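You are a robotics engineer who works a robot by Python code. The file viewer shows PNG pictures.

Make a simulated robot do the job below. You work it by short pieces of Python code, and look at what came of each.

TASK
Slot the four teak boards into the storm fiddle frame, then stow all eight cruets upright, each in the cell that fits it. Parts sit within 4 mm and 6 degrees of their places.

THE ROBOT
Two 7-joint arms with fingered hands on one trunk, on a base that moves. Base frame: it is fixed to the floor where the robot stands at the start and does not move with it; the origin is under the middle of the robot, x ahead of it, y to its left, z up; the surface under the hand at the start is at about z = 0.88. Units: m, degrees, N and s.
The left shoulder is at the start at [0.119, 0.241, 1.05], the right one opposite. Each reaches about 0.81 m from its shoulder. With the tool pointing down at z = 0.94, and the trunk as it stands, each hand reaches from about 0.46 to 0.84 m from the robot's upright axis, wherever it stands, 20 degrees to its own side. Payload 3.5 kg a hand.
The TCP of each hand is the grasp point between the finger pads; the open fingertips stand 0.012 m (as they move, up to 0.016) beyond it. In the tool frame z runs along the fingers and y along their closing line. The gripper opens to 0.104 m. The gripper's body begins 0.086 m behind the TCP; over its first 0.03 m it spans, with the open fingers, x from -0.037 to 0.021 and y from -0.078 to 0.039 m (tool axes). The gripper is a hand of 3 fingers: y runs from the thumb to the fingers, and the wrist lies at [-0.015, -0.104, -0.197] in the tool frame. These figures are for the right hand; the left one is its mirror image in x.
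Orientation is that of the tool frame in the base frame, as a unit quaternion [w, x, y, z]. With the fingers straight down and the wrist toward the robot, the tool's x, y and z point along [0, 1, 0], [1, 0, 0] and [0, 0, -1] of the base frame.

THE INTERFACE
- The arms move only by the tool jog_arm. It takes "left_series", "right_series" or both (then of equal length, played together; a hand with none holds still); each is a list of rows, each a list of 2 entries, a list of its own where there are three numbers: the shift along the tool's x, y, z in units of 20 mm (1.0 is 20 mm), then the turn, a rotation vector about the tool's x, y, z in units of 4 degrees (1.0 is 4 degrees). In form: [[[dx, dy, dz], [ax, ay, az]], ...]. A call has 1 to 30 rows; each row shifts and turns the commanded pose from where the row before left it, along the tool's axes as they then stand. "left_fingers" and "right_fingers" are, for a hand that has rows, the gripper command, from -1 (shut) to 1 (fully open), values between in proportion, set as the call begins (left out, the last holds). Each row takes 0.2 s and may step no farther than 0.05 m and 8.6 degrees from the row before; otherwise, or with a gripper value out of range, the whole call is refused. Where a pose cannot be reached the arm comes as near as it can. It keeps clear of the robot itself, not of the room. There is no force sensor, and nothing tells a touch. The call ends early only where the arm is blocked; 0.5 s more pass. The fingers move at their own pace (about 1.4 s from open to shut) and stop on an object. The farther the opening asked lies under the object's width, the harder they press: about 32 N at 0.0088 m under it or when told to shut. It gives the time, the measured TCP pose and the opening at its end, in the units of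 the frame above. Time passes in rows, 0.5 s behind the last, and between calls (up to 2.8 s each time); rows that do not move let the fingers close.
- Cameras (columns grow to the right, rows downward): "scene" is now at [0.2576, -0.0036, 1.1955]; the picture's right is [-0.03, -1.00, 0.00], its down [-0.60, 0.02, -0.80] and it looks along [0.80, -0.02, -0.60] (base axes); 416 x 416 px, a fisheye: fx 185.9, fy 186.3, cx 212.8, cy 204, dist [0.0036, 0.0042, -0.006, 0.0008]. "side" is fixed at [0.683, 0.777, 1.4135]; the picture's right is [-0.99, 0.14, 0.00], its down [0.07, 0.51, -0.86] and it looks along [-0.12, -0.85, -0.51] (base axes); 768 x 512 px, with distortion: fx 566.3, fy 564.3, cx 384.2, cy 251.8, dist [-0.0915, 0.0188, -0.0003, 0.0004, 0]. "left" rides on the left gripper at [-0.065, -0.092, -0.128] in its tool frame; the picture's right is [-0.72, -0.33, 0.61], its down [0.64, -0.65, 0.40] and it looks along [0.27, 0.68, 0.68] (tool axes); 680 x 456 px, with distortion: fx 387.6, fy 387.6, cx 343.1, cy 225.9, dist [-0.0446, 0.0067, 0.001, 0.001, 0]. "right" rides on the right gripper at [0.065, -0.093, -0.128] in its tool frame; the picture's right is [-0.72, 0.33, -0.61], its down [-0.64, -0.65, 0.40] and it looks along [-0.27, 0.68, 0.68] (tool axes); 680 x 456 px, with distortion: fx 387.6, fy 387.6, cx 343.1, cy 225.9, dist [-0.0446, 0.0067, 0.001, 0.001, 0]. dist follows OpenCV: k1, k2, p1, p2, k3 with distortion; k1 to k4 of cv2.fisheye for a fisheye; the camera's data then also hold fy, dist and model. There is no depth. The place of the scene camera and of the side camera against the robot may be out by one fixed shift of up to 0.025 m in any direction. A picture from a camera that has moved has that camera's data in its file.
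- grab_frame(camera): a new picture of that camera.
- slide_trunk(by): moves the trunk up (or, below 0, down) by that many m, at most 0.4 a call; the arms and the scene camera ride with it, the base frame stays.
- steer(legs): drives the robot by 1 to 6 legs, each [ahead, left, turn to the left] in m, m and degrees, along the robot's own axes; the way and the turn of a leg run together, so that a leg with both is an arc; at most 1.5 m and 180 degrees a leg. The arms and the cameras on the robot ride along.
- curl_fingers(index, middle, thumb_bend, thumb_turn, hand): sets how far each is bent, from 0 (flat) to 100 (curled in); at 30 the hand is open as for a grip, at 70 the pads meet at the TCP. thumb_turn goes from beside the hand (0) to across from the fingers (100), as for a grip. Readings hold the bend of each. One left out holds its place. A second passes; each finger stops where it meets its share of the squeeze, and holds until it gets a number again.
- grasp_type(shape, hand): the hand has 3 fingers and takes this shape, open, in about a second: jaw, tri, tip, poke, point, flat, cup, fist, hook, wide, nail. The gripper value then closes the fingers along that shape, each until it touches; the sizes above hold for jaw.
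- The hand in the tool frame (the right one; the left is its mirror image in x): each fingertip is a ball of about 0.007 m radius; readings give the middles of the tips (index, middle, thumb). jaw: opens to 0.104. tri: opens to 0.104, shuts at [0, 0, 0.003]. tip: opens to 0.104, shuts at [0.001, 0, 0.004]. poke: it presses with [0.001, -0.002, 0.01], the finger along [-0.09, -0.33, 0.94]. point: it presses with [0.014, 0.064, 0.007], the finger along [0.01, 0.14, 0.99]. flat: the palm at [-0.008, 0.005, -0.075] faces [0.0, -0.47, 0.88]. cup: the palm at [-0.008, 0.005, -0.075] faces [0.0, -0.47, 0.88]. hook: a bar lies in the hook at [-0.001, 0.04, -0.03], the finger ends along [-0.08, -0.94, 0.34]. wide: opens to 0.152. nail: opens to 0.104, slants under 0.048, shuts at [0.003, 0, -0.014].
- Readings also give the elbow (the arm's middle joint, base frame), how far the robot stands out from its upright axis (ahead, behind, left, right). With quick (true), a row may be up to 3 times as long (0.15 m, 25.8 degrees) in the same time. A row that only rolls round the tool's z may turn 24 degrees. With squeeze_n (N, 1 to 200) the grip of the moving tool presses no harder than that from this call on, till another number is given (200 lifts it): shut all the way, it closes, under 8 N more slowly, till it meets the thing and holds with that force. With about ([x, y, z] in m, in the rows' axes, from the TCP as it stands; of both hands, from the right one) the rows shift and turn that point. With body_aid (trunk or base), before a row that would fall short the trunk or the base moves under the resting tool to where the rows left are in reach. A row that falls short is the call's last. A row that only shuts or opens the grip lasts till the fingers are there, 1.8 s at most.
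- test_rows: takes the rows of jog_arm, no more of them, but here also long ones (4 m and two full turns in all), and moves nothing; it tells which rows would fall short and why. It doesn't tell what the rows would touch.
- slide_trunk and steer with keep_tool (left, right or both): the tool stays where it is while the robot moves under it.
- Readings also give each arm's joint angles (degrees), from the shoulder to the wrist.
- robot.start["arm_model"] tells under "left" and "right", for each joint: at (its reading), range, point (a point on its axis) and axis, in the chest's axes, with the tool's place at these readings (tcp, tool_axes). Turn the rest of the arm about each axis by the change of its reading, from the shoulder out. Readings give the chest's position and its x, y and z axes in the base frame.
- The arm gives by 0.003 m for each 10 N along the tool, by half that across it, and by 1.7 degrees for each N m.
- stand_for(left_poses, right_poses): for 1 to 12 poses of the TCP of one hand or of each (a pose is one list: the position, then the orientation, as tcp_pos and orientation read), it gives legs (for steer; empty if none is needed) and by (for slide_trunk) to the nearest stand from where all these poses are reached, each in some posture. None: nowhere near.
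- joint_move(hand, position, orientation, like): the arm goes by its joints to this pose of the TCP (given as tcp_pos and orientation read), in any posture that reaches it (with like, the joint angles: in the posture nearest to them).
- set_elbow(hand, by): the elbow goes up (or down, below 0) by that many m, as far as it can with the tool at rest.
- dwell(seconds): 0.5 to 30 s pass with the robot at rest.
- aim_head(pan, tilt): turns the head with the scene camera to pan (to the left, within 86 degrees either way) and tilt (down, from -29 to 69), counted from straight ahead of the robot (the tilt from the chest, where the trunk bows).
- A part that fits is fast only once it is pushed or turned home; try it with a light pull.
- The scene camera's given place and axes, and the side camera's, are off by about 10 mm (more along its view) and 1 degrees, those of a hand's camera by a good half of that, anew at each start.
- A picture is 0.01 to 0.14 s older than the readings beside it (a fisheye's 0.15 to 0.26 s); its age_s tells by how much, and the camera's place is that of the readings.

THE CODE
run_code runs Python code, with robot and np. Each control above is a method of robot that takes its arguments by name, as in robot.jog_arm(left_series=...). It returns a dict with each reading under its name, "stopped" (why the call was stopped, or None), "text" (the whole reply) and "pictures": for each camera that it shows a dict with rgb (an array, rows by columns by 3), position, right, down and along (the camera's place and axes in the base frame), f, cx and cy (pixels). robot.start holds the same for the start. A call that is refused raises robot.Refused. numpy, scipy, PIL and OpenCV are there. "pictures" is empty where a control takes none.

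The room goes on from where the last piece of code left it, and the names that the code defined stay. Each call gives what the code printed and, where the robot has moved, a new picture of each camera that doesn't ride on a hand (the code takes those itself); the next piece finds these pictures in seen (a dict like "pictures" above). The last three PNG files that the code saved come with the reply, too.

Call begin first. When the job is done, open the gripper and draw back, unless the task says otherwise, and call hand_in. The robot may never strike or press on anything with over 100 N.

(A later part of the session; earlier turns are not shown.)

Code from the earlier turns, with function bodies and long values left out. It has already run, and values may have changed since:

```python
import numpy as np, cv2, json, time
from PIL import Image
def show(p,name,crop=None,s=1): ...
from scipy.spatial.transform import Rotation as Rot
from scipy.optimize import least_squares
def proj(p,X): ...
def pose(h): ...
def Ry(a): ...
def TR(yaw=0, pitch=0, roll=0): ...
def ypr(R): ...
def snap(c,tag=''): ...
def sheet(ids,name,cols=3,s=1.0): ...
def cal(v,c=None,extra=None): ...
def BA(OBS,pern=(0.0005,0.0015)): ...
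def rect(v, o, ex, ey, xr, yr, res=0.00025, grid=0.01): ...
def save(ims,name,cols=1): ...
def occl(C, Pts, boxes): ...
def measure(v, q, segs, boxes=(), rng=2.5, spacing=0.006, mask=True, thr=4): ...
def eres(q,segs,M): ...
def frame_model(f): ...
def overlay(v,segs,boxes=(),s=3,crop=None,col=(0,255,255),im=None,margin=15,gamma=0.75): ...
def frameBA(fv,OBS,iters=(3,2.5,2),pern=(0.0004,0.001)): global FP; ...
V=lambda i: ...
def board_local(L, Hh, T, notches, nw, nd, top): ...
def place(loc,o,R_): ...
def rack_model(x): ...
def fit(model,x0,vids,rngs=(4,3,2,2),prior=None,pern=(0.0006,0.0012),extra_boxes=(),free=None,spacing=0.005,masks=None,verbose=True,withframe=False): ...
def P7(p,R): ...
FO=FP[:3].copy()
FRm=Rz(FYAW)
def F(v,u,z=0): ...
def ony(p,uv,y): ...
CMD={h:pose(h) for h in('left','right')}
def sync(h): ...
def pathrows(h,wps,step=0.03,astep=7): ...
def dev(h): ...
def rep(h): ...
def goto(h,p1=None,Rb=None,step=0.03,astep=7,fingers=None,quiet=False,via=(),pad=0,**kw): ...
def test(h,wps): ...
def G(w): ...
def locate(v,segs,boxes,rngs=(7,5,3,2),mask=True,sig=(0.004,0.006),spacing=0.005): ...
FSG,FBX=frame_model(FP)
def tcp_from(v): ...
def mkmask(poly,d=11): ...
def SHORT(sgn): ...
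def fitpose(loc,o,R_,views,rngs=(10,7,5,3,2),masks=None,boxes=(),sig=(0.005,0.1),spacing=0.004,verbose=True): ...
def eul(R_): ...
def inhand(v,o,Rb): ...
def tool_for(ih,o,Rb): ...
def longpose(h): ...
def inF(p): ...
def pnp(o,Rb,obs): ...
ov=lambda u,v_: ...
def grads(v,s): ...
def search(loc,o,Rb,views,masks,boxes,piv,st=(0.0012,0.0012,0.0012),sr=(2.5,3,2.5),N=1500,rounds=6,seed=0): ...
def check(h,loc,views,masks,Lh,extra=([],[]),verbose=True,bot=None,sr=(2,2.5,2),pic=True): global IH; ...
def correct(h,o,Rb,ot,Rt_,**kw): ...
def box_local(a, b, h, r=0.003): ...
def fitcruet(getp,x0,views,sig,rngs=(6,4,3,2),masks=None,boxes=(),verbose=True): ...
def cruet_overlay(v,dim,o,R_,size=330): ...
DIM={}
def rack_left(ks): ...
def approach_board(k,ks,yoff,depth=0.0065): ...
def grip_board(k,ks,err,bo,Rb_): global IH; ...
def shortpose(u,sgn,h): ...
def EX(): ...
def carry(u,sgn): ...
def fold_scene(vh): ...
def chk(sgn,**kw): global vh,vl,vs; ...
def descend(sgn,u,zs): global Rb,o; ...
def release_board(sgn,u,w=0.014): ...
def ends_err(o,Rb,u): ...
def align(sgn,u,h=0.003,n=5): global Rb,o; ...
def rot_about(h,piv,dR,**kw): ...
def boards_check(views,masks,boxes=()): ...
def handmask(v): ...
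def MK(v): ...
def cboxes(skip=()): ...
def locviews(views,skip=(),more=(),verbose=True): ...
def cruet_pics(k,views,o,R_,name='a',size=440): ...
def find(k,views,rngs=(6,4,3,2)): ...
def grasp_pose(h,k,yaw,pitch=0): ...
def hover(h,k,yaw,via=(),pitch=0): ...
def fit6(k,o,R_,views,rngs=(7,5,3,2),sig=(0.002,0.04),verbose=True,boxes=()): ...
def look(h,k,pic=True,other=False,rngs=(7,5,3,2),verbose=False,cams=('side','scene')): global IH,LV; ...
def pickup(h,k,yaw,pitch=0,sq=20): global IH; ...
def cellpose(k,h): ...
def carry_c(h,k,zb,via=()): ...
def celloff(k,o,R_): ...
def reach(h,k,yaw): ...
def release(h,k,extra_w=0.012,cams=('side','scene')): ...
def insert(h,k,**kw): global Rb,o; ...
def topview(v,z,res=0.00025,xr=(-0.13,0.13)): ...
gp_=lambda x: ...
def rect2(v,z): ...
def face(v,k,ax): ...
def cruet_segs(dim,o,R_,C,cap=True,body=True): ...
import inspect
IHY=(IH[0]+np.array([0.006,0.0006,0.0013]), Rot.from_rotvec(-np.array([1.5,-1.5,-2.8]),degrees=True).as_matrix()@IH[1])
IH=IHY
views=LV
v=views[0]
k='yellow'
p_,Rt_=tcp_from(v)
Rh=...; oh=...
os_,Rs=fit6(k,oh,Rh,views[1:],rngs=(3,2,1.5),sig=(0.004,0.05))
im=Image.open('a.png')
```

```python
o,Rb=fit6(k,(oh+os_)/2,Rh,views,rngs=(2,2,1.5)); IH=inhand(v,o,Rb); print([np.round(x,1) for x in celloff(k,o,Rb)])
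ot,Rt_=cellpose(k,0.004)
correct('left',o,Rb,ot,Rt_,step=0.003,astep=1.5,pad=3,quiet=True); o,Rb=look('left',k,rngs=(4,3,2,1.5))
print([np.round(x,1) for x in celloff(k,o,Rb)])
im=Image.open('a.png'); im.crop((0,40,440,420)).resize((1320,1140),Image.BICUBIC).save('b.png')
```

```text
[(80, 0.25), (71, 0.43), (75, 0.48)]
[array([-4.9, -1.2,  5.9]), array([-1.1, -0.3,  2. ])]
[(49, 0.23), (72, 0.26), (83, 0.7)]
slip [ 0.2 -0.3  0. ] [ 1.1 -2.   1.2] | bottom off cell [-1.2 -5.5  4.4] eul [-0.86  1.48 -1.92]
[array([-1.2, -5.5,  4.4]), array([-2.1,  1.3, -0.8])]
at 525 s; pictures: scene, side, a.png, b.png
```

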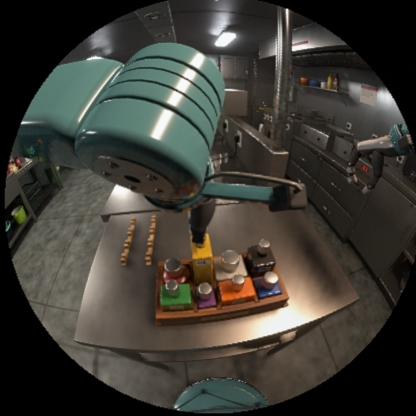

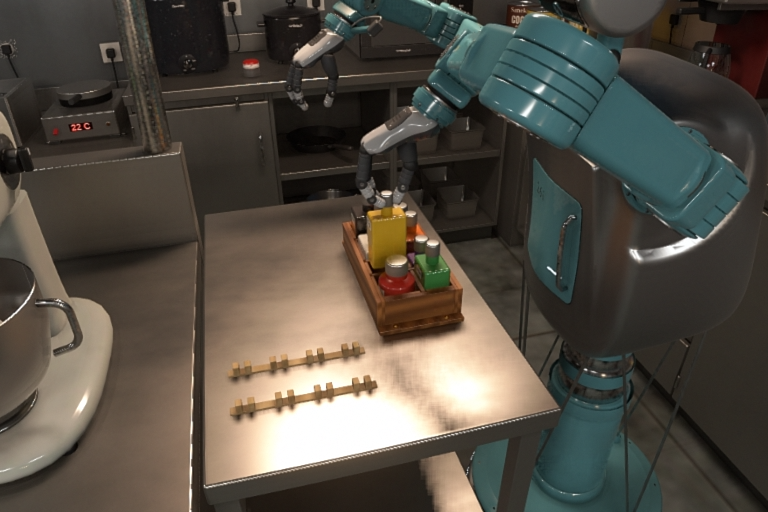

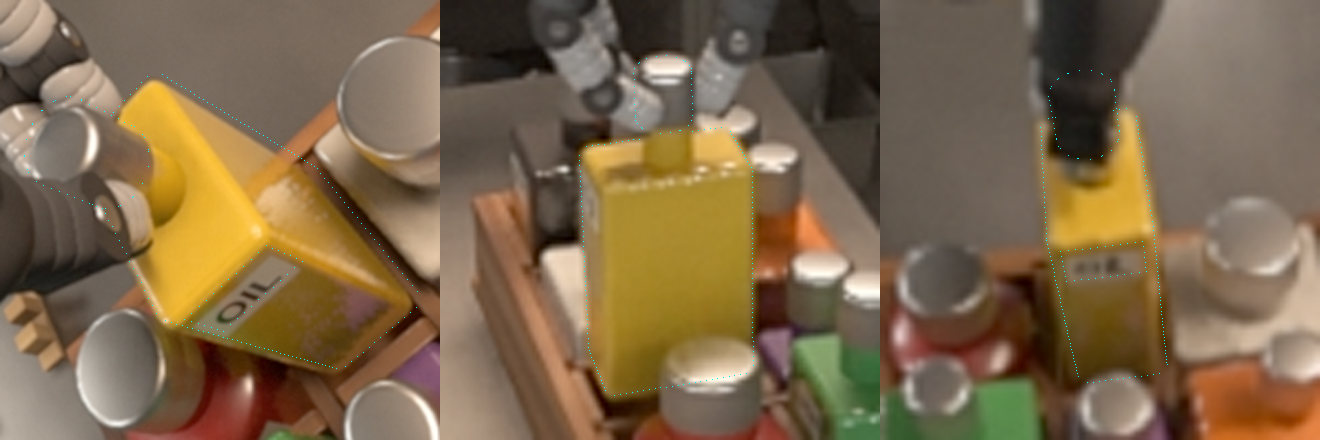

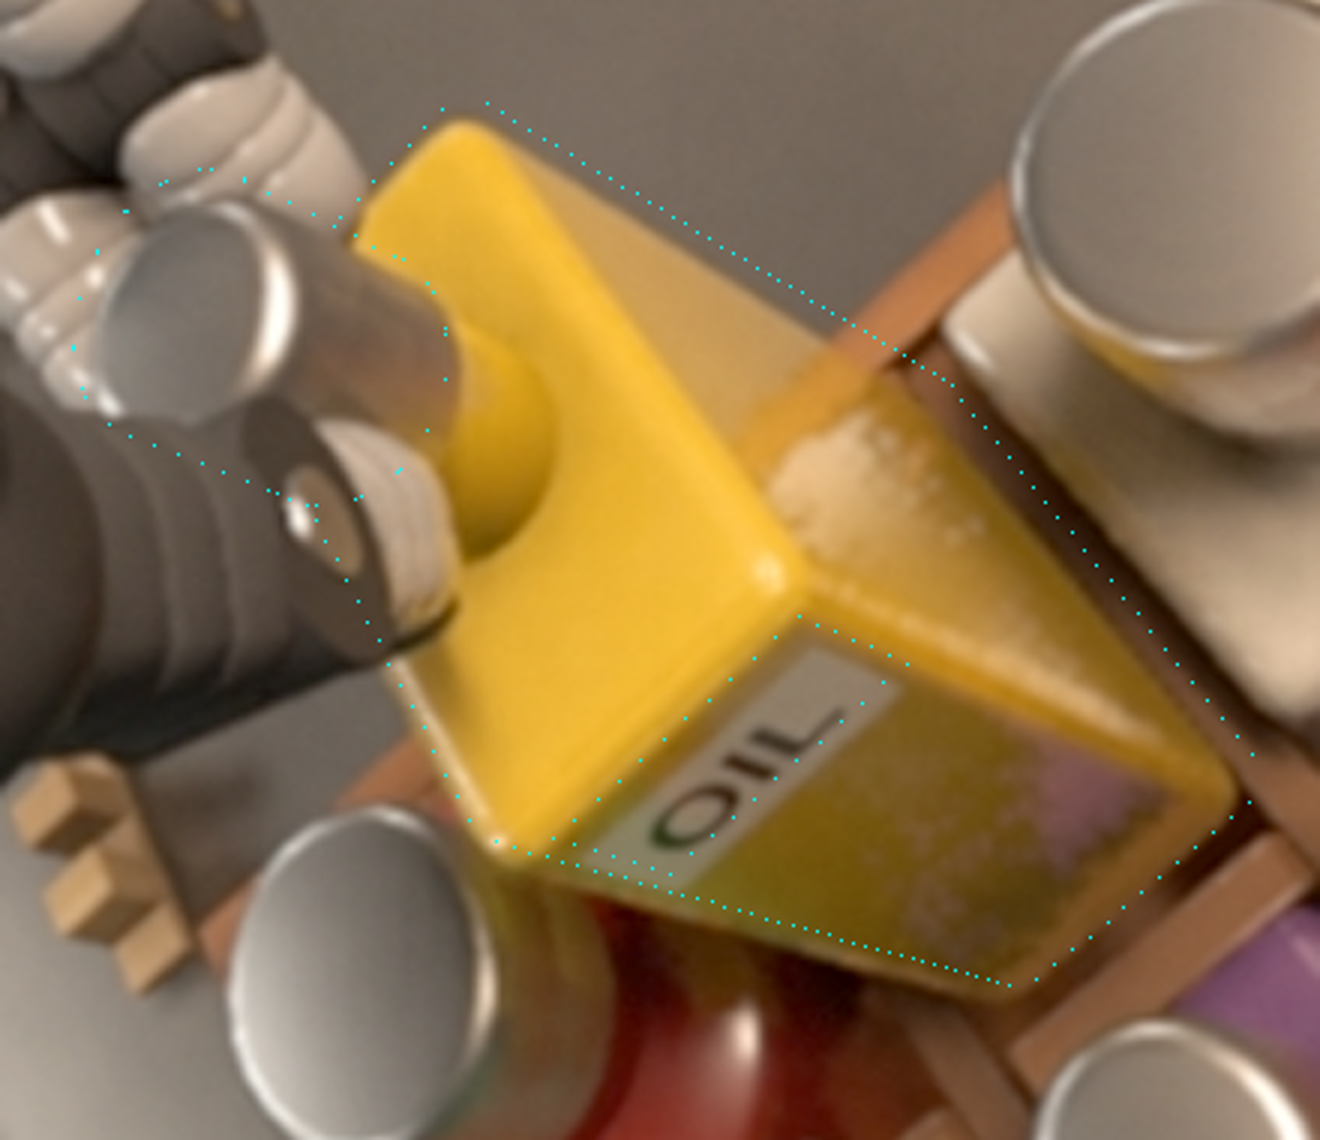

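```python
print(pose('left'),CMD['left'], LV[0]['extra'])
```

```text
(array([0.5734, 0.0385, 1.049 ]), array([[-0.0089,  0.9995,  0.031 ],
       [ 0.9996,  0.0081,  0.0256],
       [ 0.0253,  0.0312, -0.9992]])) (array([0.5783, 0.0397, 1.0508]), array([[-0.0083,  0.9996,  0.0256],
       [ 0.9996,  0.0076,  0.0263],
       [ 0.0261,  0.0258, -0.9993]])) [-0.0006 -0.0013 -0.0003  0.0034 -0.0003  0.0013]
at 525 s; pictures: none, as the robot has not moved
```

```python
def score(k,o_,R_,v):
    q=cal(v); sg,ok,bx=cruet_segs(DIM[k],o_,R_,q['position'])
    M=measure(v,q,sg[ok],list(bx)+FBX+EX()[1]+cboxes([k]),1.5,0.002,mask=MK(v),thr=3)
    if len(M)==0: return 0
    e=eres(q,sg[ok],M); return float(np.sum(np.exp(-(e/0.6)**2)))
def look2(h,k,n=10,seed=0):
    global IH,LV
    views=[snap(h),snap('side'),snap('scene')]; v=views[0]; LV=views
    o_=v['tcp']+v['R']@IH[0]; R_=v['R']@IH[1]
    locviews(views,[k],cruet_segs(DIM[k],o_,R_,np.zeros(3))[2],verbose=True)
    p_,Rt_=tcp_from(v); o0=p_+Rt_@IH[0]; R0=Rt_@IH[1]; rg=np.random.default_rng(seed); out=[]
    for i in range(n):
        s=0 if i==0 else 1; cap=o0+R0@[0,0,DIM[k][4]-0.0105]+s*rg.normal(0,0.001,3)
        R1=Rot.from_rotvec(s*rg.normal(0,1,3)*[1,1,2],degrees=True).as_matrix()@R0
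        oh,Rh=fit6(k,cap-R1@[0,0,DIM[k][4]-0.0105],R1,[v],rngs=(7,5,3,2,1.5),sig=(0.003,0.05),verbose=False)
        out.append((score(k,oh,Rh,v),oh,Rh))
    out.sort(key=lambda t:-t[0]); print([round(t[0]) for t in out]); _,oh,Rh=out[0]
    print('hand only',[np.round(x,1) for x in celloff(k,oh,Rh)],np.round(inhand(v,oh,Rh)[0]*1000,1))
    os_,Rs=fit6(k,oh,Rh,views[1:],rngs=(3,2,1.5),sig=(0.003,0.04),verbose=False)
    print('fixed only',[np.round(x,1) for x in celloff(k,os_,Rs)])
    IH=inhand(v,oh,Rh)
    cruet_pics(k,views,oh,Rh,'a')
    om=(oh+os_)/2; Rm=Rot.from_matrix([Rh,Rs]).mean().as_matrix()
    return om,Rm
o,Rb=look2('left','yellow')
im=Image.open('a.png'); im.crop((0,40,440,420)).resize((1320,1140),Image.BICUBIC).save('b.png')
```

```text
left [-0.6 -1.5 -0.5  4.3 -0.4  1.6] 170 0.53
scene [ 0.4  0.5  0.  -0.2  1.1 -0.5] 284 0.29
[82, 81, 79, 76, 74, 71, 71, 71, 70, 69]
hand only [array([-5.4, -5.3,  6.7]), array([-2.5,  2.8,  2.1])] [ -5.6  -7.4 110. ]
fixed only [array([ 0.2, -2.1,  4.4]), array([0.2, 0.3, 0.4])]
at 525 s; pictures: a.png, b.png
```

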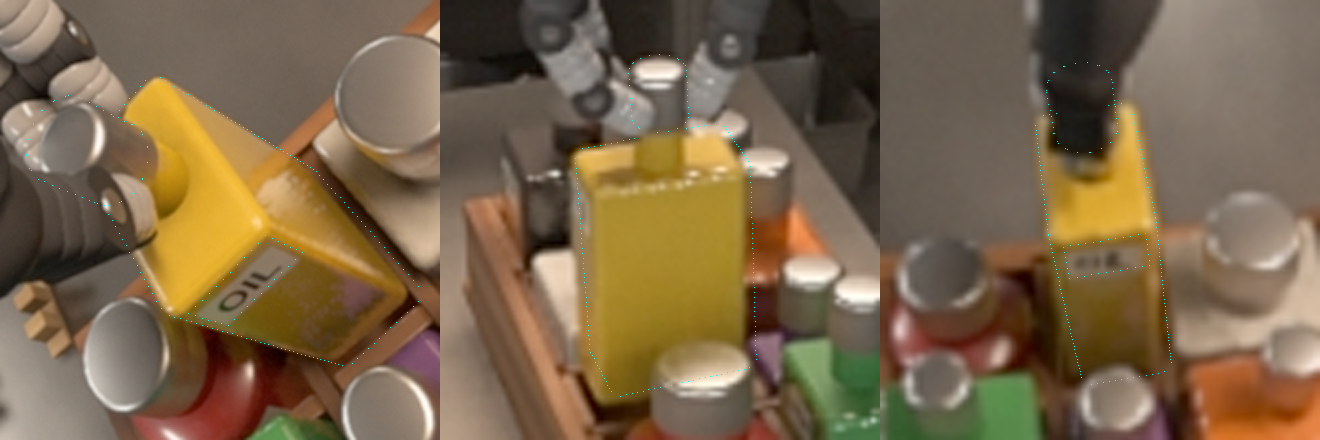

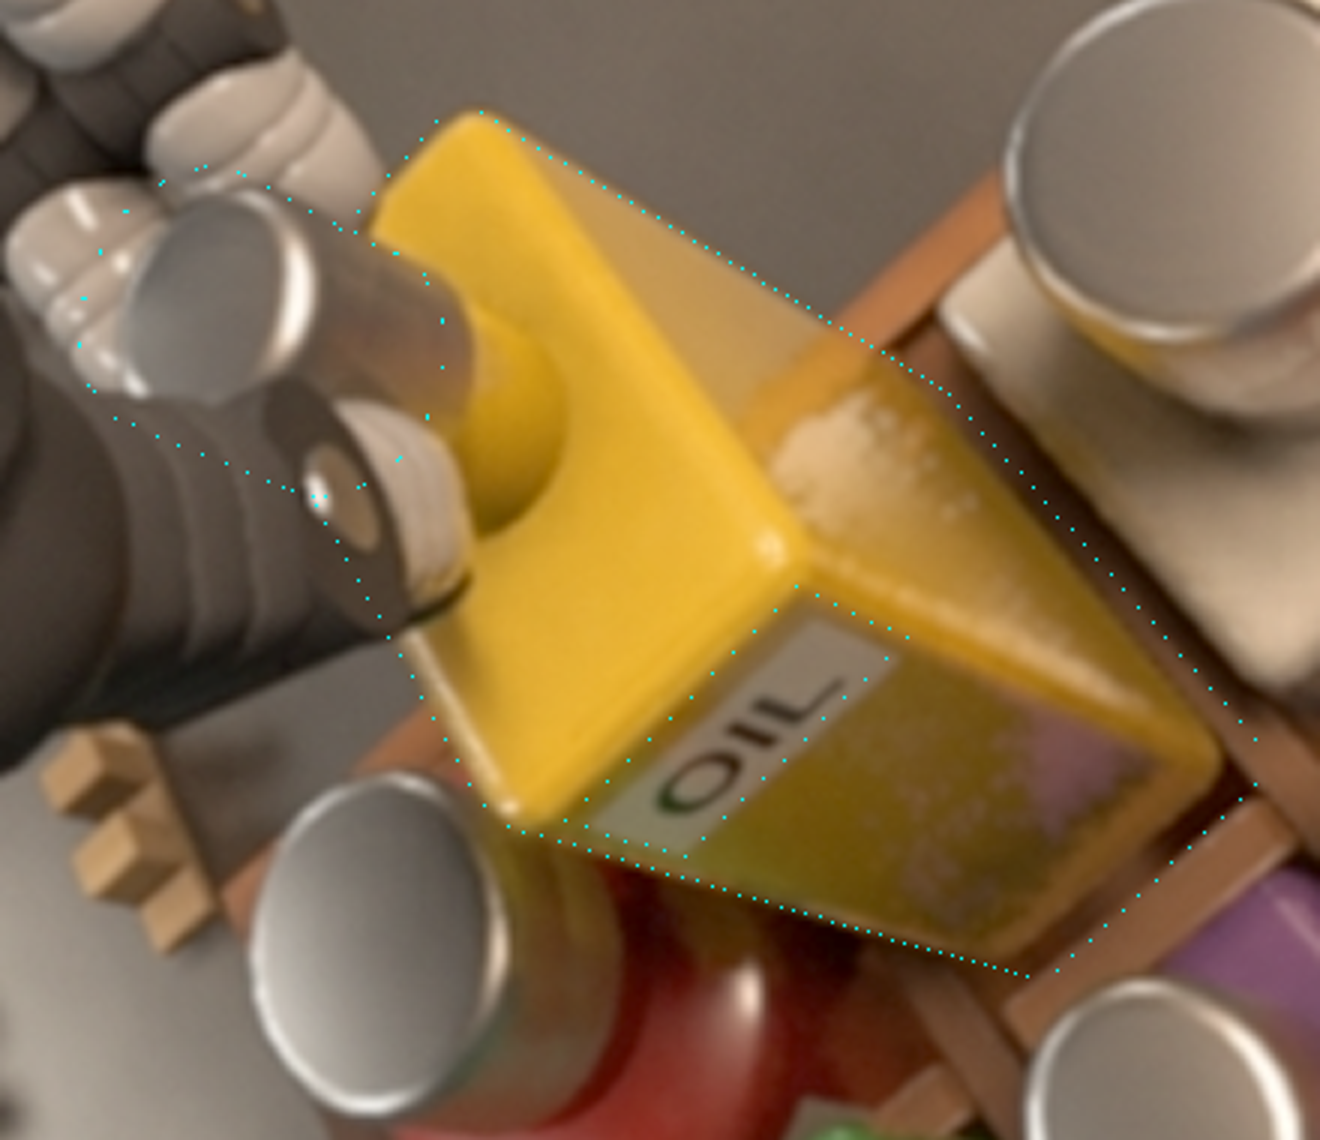

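```python
v=LV[0]
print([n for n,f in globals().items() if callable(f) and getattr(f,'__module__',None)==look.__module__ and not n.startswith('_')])
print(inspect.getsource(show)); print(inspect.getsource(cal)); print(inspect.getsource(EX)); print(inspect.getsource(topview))
show(v,'a',(300,230,570,456),5)
```

```text
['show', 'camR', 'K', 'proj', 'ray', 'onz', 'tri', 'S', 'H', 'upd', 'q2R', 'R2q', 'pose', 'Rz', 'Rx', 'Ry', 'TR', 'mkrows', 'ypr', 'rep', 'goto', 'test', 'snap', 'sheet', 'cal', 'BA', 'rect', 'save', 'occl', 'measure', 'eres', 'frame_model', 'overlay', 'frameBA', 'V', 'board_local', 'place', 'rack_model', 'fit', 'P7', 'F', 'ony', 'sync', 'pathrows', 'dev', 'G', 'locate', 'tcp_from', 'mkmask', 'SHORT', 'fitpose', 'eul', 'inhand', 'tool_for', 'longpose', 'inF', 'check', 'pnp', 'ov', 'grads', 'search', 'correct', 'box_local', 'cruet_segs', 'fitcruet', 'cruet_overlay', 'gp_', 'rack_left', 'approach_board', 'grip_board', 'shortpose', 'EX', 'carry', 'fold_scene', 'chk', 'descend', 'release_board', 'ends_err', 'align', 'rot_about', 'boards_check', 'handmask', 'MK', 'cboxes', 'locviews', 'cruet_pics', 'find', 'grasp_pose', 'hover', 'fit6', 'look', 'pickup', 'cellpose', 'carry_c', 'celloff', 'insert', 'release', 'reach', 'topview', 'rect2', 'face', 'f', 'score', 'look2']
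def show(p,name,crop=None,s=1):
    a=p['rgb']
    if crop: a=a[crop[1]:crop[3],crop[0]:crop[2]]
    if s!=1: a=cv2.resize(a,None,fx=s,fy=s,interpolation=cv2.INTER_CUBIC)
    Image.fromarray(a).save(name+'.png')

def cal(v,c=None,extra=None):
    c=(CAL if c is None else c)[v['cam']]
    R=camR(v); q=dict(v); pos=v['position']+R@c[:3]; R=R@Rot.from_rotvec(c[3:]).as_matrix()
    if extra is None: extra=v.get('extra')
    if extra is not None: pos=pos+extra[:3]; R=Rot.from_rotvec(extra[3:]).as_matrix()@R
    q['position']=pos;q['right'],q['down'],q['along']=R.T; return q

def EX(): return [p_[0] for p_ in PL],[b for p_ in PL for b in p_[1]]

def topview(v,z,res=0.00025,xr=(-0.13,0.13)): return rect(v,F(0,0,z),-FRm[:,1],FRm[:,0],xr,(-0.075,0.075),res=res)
at 525 s; pictures: a.png
```

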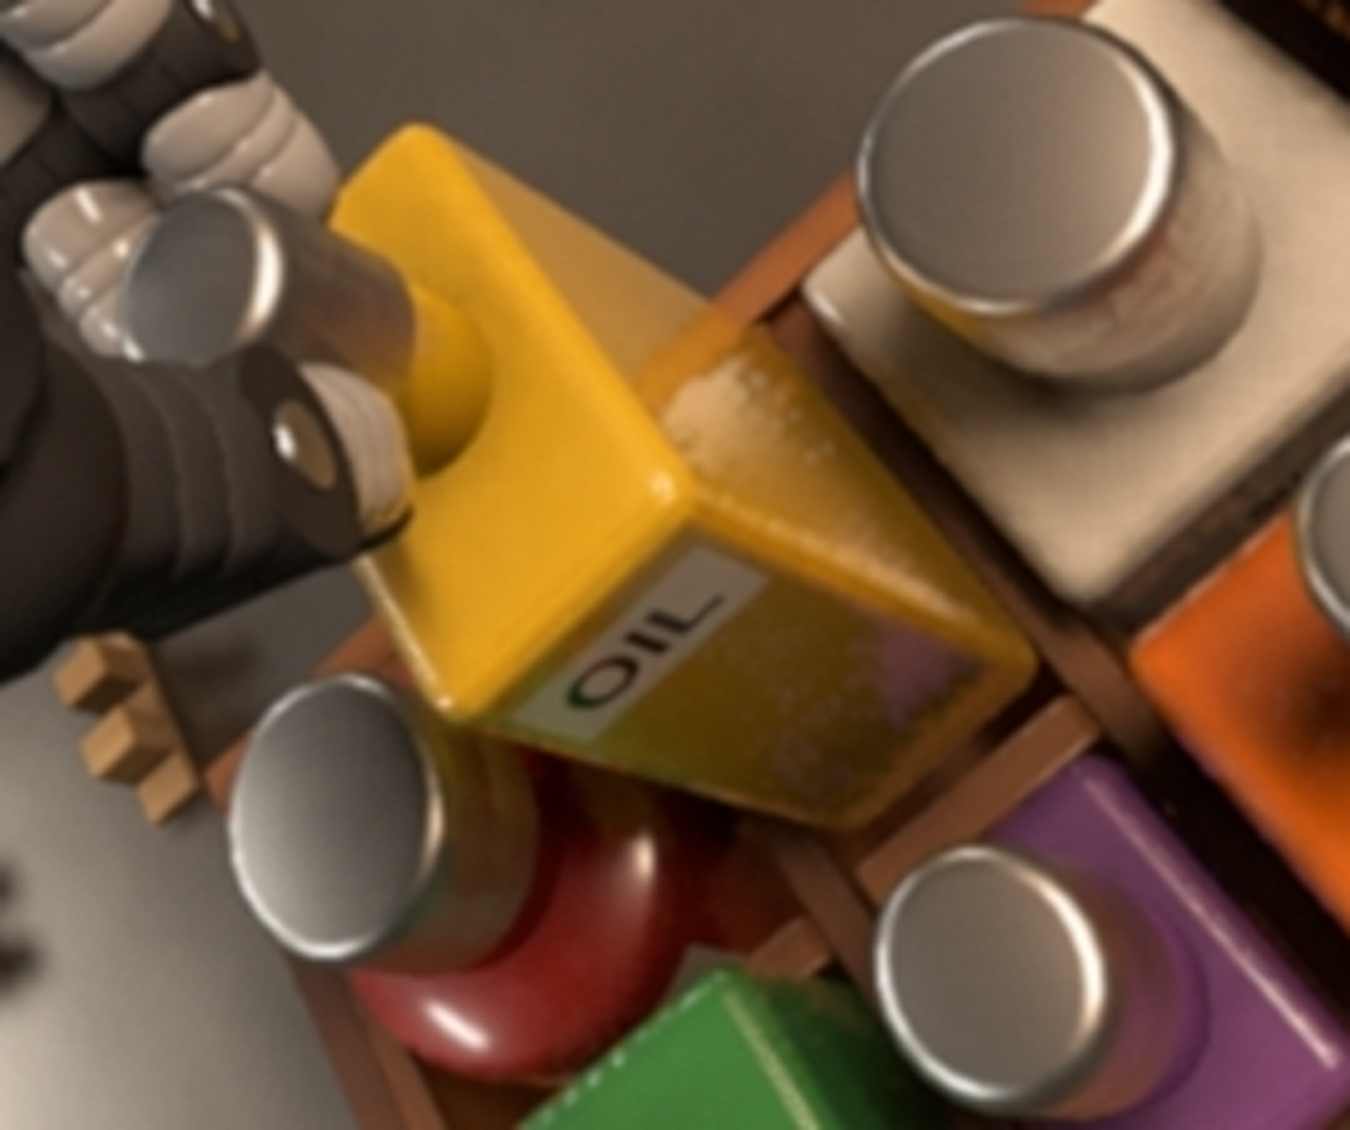

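```python
pts=np.array([(703,546),(736,562),(769,579),(680,659),(590,739),(550,727),(511,714),(607,630),(500,171),(600,233),(700,296),(800,378),(900,493),(1000,612),(1000,706),(900,798),(600,766),(700,791),(800,818),(400,640),(370,157),(200,190),(320,224),(370,250)],float)
pts=np.array([300,230])+(pts+0.5)/5-0.5
def manual(k,v,pts,o0,R0):
    q=cal(v)
    def gp(x):
        c0=o0+R0@[0,0,0.11]; R2=Rot.from_rotvec(x[3:]).as_matrix()@R0; return c0+x[:3]-R2@[0,0,0.11],R2
    def f(x):
        sg,ok,_=cruet_segs(DIM[k],*gp(x),q['position']); sg=sg[ok]
        t=np.linspace(0,1,9); P3=sg[:,0,None]*(1-t)[None,:,None]+sg[:,1,None]*t[None,:,None]
        P=proj(q,P3.reshape(-1,3)).reshape(len(sg),9,2); A=P[:,:-1].reshape(-1,2); B=P[:,1:].reshape(-1,2); D=B-A
        s=np.clip(((pts[:,None]-A)*D).sum(-1)/((D*D).sum(-1)+1e-9),0,1); E=pts[:,None]-(A+s[...,None]*D); j=np.argmin((E**2).sum(-1),1)
        return np.r_[E[np.arange(len(pts)),j].ravel(),x/np.array([.005]*3+[.08]*3)]
    s=least_squares(f,np.zeros(6),x_scale=[.001]*3+[.02]*3,loss='soft_l1'); print(np.round(np.linalg.norm(s.fun[:-6].reshape(-1,2),axis=1),1))
    return gp(s.x)
o0,R0=cellpose('yellow',0.0044)
oh,Rh=manual('yellow',v,pts,o0+FRm@[0,-0.001,0],R0)
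print([np.round(x,1) for x in celloff('yellow',oh,Rh)],np.round(inhand(v,oh,Rh)[0]*1000,1))
def drawsegs(v,segs,crop,s,col,im=None):
    q=cal(v)
    if im is None: im=cv2.resize(v['rgb'][crop[1]:crop[3],crop[0]:crop[2]],None,fx=s,fy=s,interpolation=cv2.INTER_CUBIC).copy()
    for a,b in segs:
        n=max(2,int(np.linalg.norm(b-a)/0.0015)); P=proj(q,np.linspace(a,b,n))
        for p in P:
            u=(p-crop[:2]+0.5)*s-0.5
            if np.all(np.abs(u)<5000): cv2.circle(im,(int(round(u[0])),int(round(u[1]))),1,col,-1)
    return im
SG=np.concatenate([FSG]+EX()[0]); top=SG[(np.abs(SG[:,:,2]-FO[2])<0.0015).all(1)]
im=drawsegs(v,top,np.array((300,200,640,456)),4,(0,255,0))
sg,ok,_=cruet_segs(DIM['yellow'],oh,Rh,cal(v)['position']); im=drawsegs(v,sg[ok],np.array((300,200,640,456)),4,(0,255,255),im)
Image.fromarray(im).save('a.png'); cruet_pics('yellow',LV,oh,Rh,'b')
```

```text
[0.7 0.8 0.7 0.6 0.6 1.5 0.6 1.1 0.1 0.2 0.3 0.7 0.1 0.  0.1 1.2 0.3 0.2 0.4 0.6 0.9 0.1 0.  0.2]
[array([-0. , -1.7,  3. ]), array([-0. , -0. ,  0.1])] [ -1.5  -2.6 114. ]
at 525 s; pictures: a.png, b.png
```

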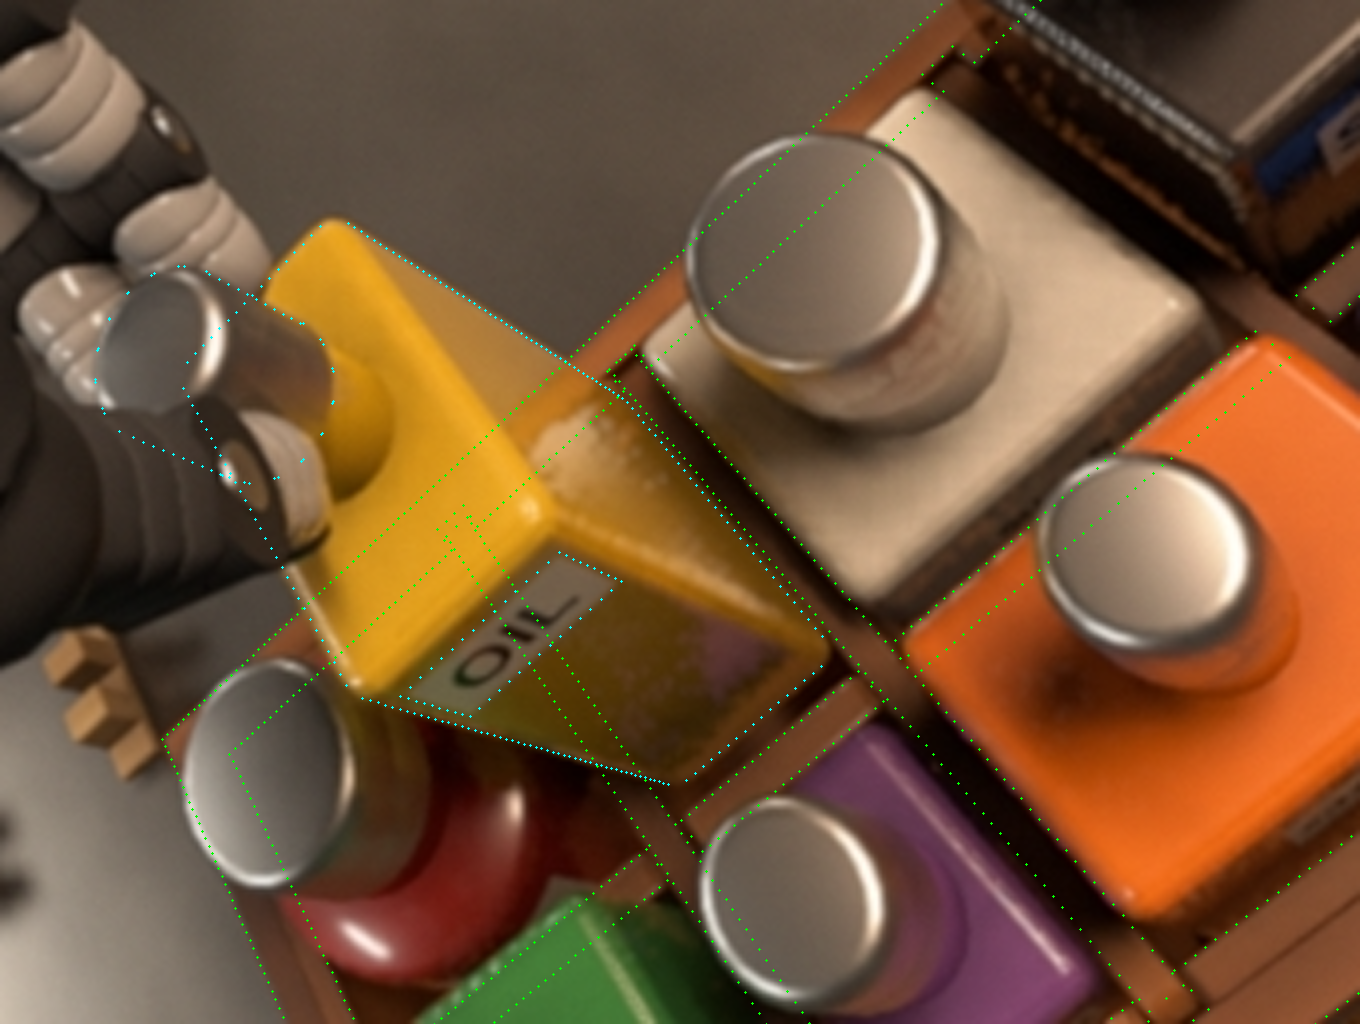

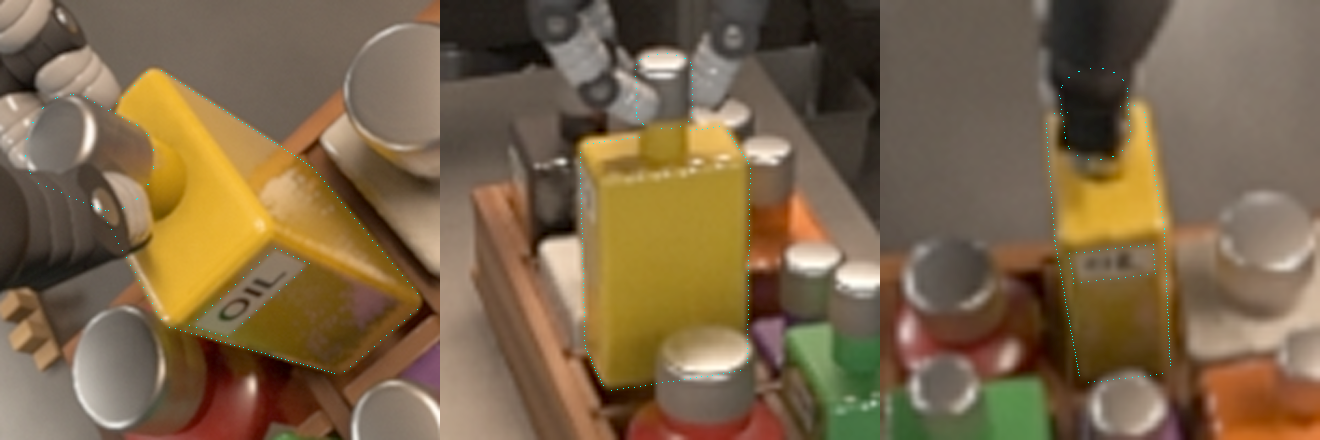

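```python
IH=inhand(v,oh,Rh); IHM=IH; REF=v['rgb'].copy()
def look3(h,k):
    global LV
    views=[snap(h),snap('side'),snap('scene')]; v=views[0]; LV=views
    o_=v['tcp']+v['R']@IHM[0]; R_=v['R']@IHM[1]
    locviews(views,[k],cruet_segs(DIM[k],o_,R_,np.zeros(3))[2],verbose=True)
    p_,Rt_=tcp_from(v); oh=p_+Rt_@IHM[0]; Rh=Rt_@IHM[1]
    T=cv2.cvtColor(REF[335:382,398:458],cv2.COLOR_RGB2GRAY); I=cv2.cvtColor(v['rgb'][315:402,378:478],cv2.COLOR_RGB2GRAY)
    r=cv2.matchTemplate(I,T,cv2.TM_CCOEFF_NORMED); _,mx,_,loc=cv2.minMaxLoc(r); print('label shift px',np.array(loc)-20,round(mx,2))
    print('by hand',[np.round(x,1) for x in celloff(k,oh,Rh)])
    os_,Rs=fit6(k,oh,Rh,views[1:],rngs=(3,2,1.5),sig=(0.002,0.02),verbose=False)
    print('fixed  ',[np.round(x,1) for x in celloff(k,os_,Rs)])
    cr=np.array((300,200,640,456)); im=drawsegs(v,top,cr,4,(0,255,0)); sg,ok,_=cruet_segs(DIM[k],oh,Rh,cal(v)['position']); Image.fromarray(drawsegs(v,sg[ok],cr,4,(0,255,255),im)).save('a.png')
    cruet_pics(k,views,os_,Rs,'b')
    return (oh+os_)/2,Rot.from_matrix([Rh,Rs]).mean().as_matrix()
goto('left',CMD['left'][0]+FRm@[0,0.0018,0],step=0.001,pad=3); o,Rb=look3('left','yellow')
```

```text
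left [0.5732 0.0396 1.0483] ypr [ 97.5   1.2 178. ] dev [-4.9 -1.9 -2.5] [-0.  -0.3  0. ] w 0.0106 J [135, 22, -98, 124, 81, -86, 102]
left [-0.1 -0.4 -1.3  0.4 -0.4  1.1] 170 0.5
scene [ 0.5  0.5 -0.3 -0.6  1.  -1. ] 294 0.27
label shift px [0 0] 1.0
by hand [array([ 0.5, -0.5,  1.2]), array([-0.3, -0. ,  0.1])]
fixed   [array([ 0.3, -1.5,  3.6]), array([-0.1,  0.5, -0.1])]
at 527 s; pictures: scene, side, a.png, b.png
```

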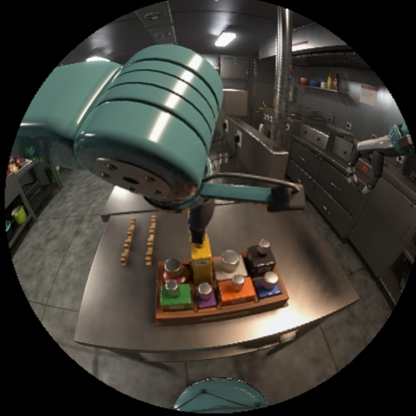

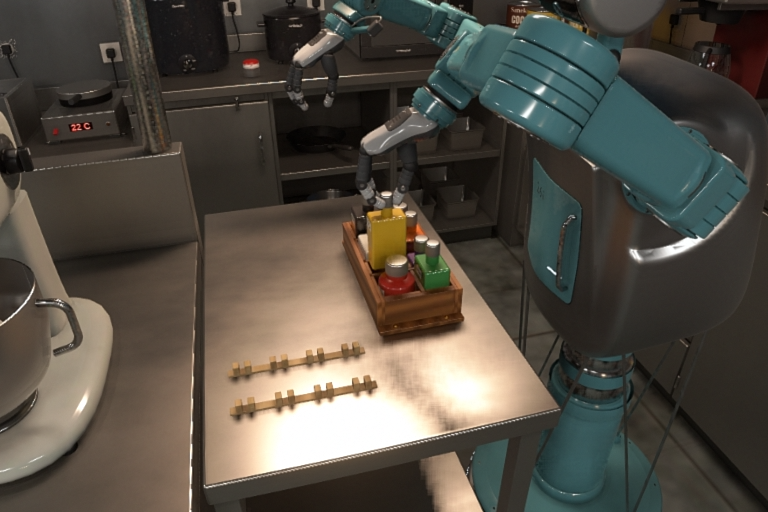

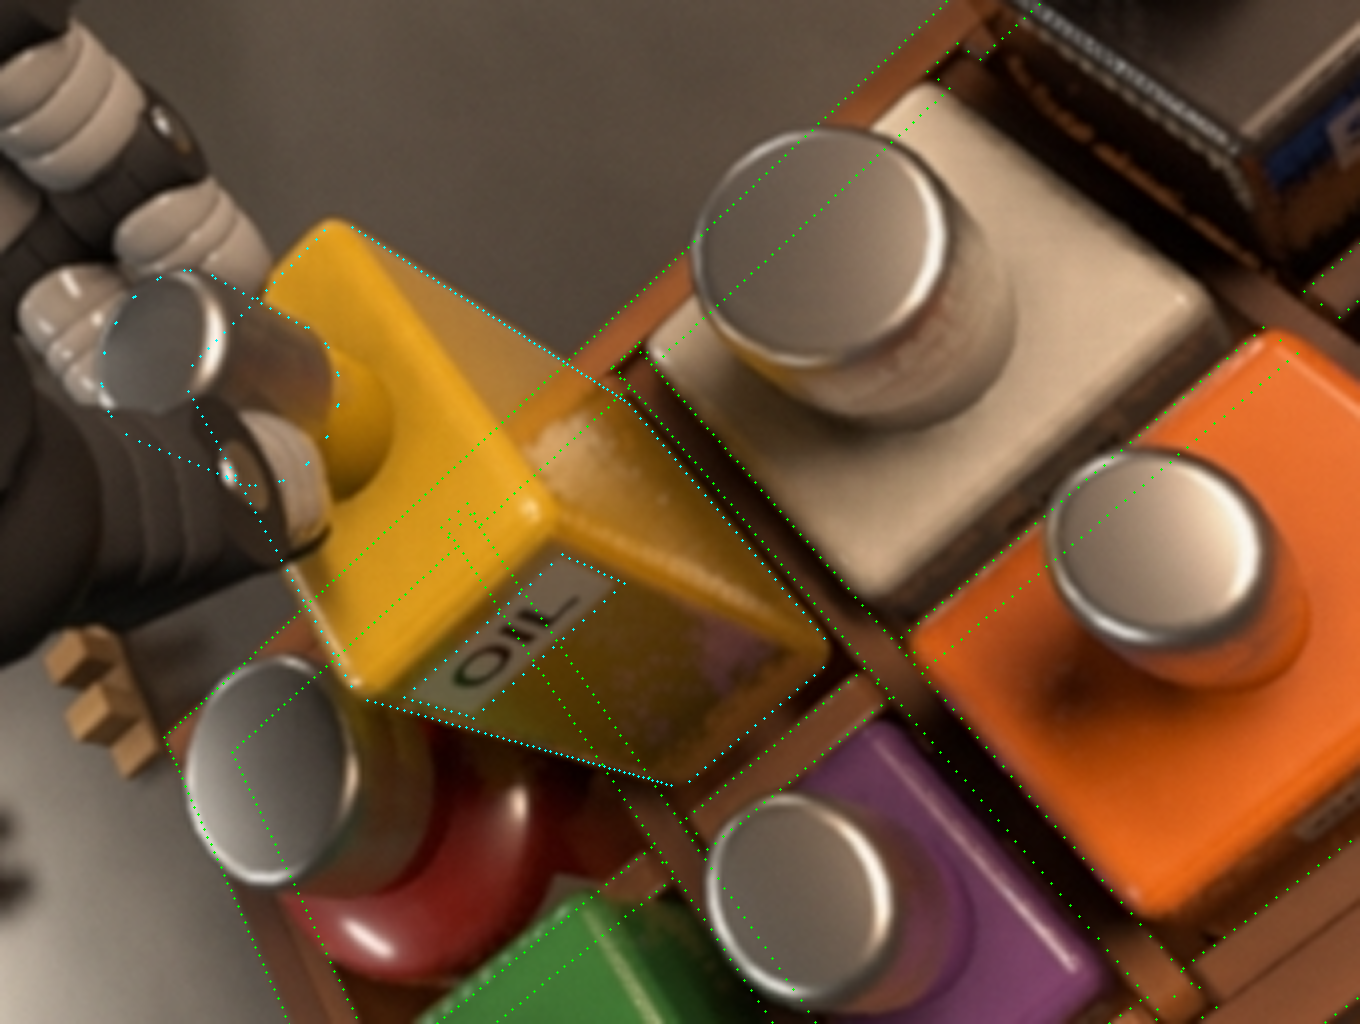

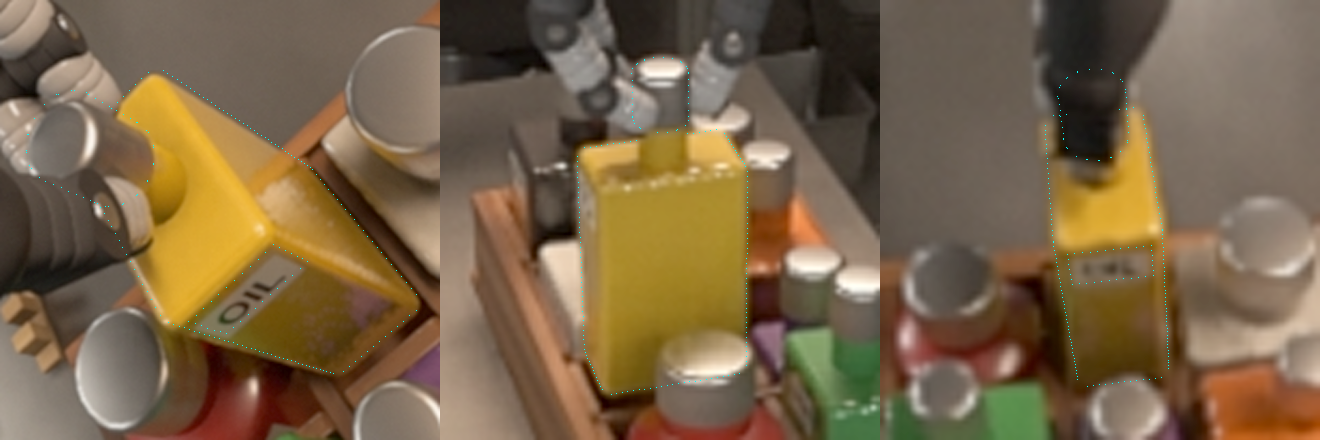

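```python
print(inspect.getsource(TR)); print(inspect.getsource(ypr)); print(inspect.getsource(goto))
R0=np.array([[0,1,0],[1,0,0],[0,0,-1.]])
import dis
mine={'v','k','top','im','pts','SG','res','views','o0','R0','Rs','Rh','oh','os_','ot','Rt_','p_','ih','pc','Rc','p','R_','yw','sg','ok','REF','r','d','a'}
def gl(code):
    s={i.argval for i in dis.get_instructions(code) if i.opname=='LOAD_GLOBAL'}
    for c in code.co_consts:
        if hasattr(c,'co_code'): s|=gl(c)
    return s
for n,fn in list(globals().items()):
    if inspect.isfunction(fn) and fn.__module__==look.__module__:
        u=gl(fn.__code__)&mine
        if u: print(n,u)
print(ypr(pose('left')[1]),ypr(pose('right')[1]), np.round(TR(10)-pose('right')[1],2))
```

```text
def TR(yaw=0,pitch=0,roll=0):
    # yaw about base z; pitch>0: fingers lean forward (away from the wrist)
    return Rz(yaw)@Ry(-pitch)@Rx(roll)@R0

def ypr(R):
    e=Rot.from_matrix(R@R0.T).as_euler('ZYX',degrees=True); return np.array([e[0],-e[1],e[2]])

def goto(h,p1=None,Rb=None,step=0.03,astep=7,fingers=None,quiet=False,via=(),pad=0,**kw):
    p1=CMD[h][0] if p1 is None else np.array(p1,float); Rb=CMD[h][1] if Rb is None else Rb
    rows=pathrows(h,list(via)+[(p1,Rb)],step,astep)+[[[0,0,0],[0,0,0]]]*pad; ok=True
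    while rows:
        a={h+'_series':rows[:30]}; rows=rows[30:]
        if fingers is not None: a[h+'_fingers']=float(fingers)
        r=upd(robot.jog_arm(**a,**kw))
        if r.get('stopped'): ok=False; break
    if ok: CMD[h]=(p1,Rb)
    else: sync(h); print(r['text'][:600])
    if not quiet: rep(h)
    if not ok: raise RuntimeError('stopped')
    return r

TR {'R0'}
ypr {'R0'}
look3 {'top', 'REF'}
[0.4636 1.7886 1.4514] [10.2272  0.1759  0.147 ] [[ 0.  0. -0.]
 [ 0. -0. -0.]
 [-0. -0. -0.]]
at 527 s; pictures: none, as the robot has not moved
```

```python
goto('left',CMD['left'][0]+FRm@[-0.0002,0.0008,0],step=0.001,pad=1,quiet=True)
goto('left',CMD['left'][0]+[0,0,-0.009],step=0.002,pad=2); o,Rb=look3('left','yellow')
```

```text
left [0.5743 0.0419 1.0401] ypr [0.5 1.8 1.5] dev [-3.5 -0.3 -1.7] [-0.  -0.3  0. ] w 0.0106 J [134, 22, -98, 125, 80, -86, 104]
left [ 0.4 -1.2 -1.3  2.5 -2.4  3.2] 174 0.53
scene [-0.   0.3  0.9  0.8  0.9  1.5] 288 0.31
label shift px [0 0] 1.0
by hand [array([ 2.6,  1.5, -6.7]), array([-0.1, -0.2,  0.2])]
fixed   [array([ 1.3, -0. , -5.3]), array([-0.3, -0.3,  0. ])]
at 529 s; pictures: scene, side, a.png, b.png
```

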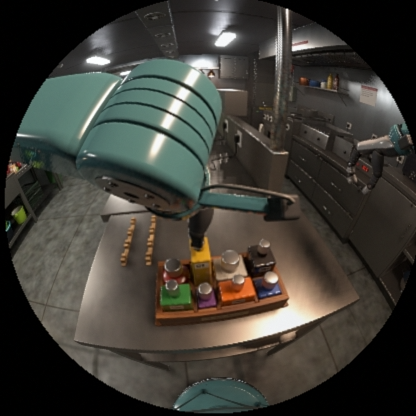

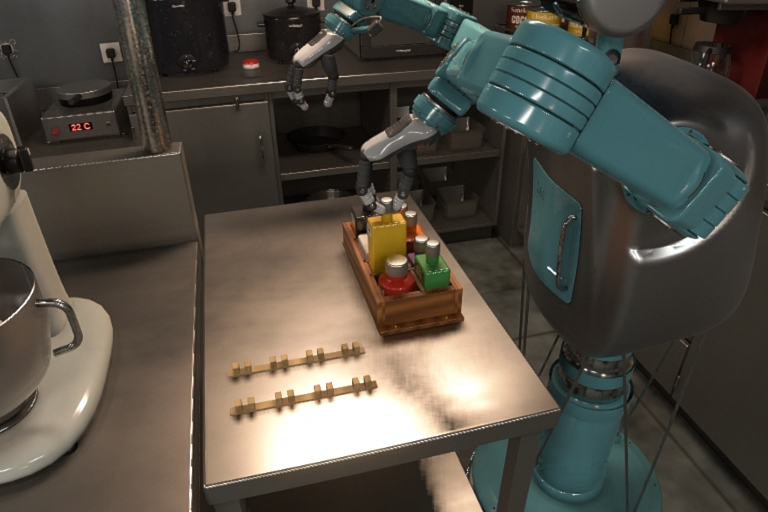

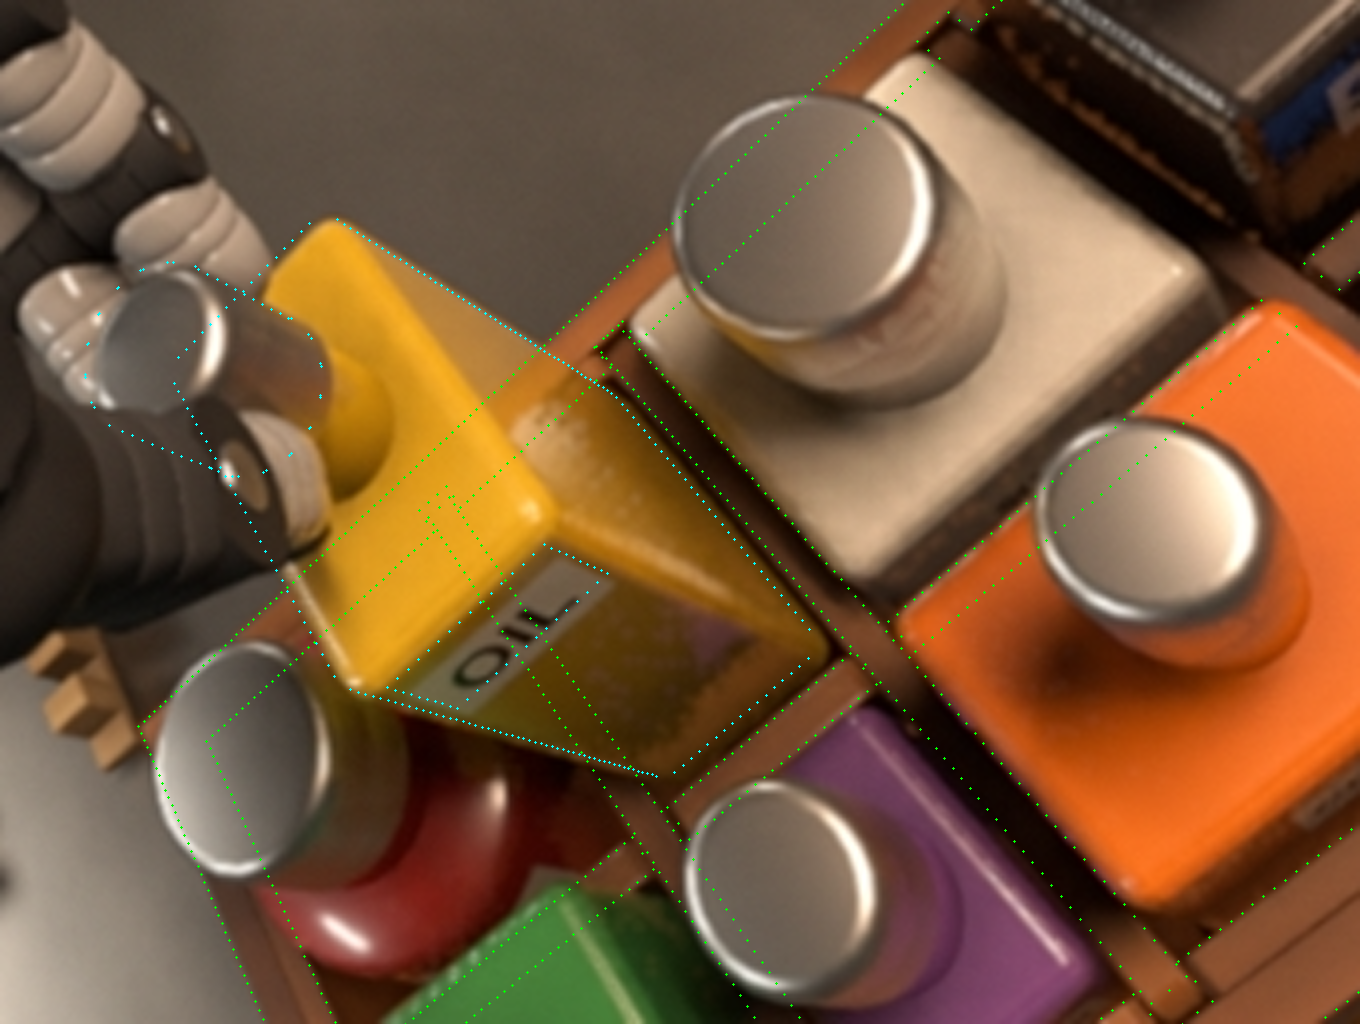

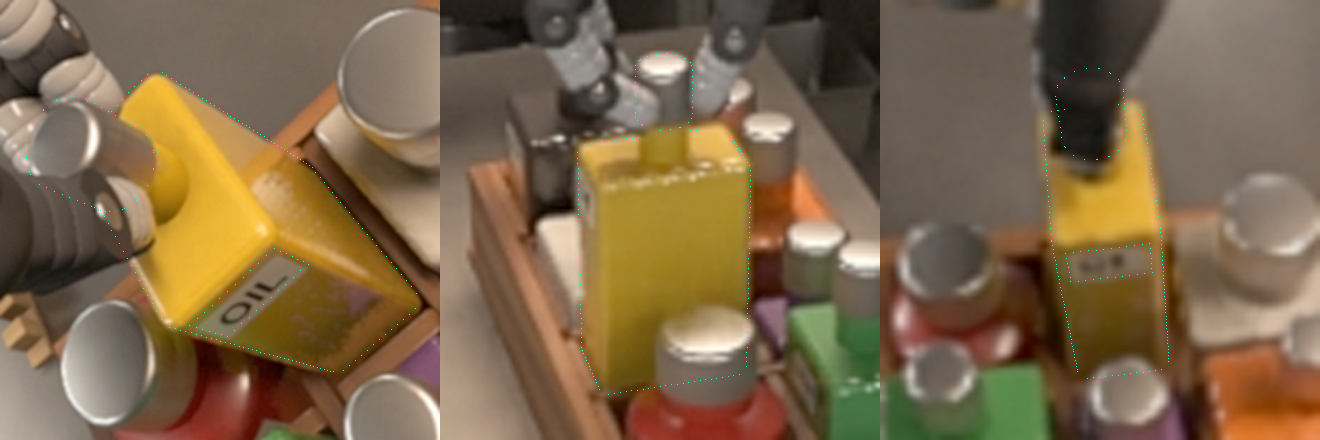

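```python
goto('left',CMD['left'][0]+FRm@[-0.001,0,-0.018],step=0.003,pad=1); o,Rb=look3('left','yellow')
d,a=celloff('yellow',o,Rb)
if abs(d[2]+23.5)<3 and np.abs(a).max()<3:
    goto('left',CMD['left'][0]+FRm@[-0.0005*d[0],-0.0005*d[1],-0.0175],step=0.003,pad=1); o,Rb=look3('left','yellow')
```

```text
left [0.5742 0.0419 1.0198] ypr [0.5 1.7 1.4] dev [-2.6 -0.2 -4. ] [-0.1 -0.2  0. ] w 0.0107 J [133, 21, -101, 126, 77, -84, 106]
left [ 0.3 -0.8 -0.2  0.8 -2.2  2.7] 145 0.51
scene [0.1 0.6 1.9 1.  2.9 1.7] 284 0.3
label shift px [0 0] 0.99
by hand [array([  2.2,   1.2, -25.9]), array([-0.3, -0.1,  0.2])]
fixed   [array([  0. ,   0. , -23.4]), array([-1. ,  0.3,  0.1])]
left [0.5735 0.042  1.0028] ypr [0.5 1.8 1.5] dev [-2.8  0.3 -3.5] [-0.  -0.3  0. ] w 0.0123 J [131, 21, -102, 128, 74, -84, 108]
left [-0.3 -1.9 -0.6  3.  -2.2  1.7] 144 0.45
scene [0.3 0.2 1.1 0.8 2.5 1.6] 291 0.3
label shift px [-1  1] 0.97
by hand [array([  1.1,   1. , -43.2]), array([-0.1, -0.1,  0.1])]
fixed   [array([  0.1,   0.4, -40.3]), array([-0.4, -0.2, -0.3])]
at 532 s; pictures: scene, side, a.png, b.png
```

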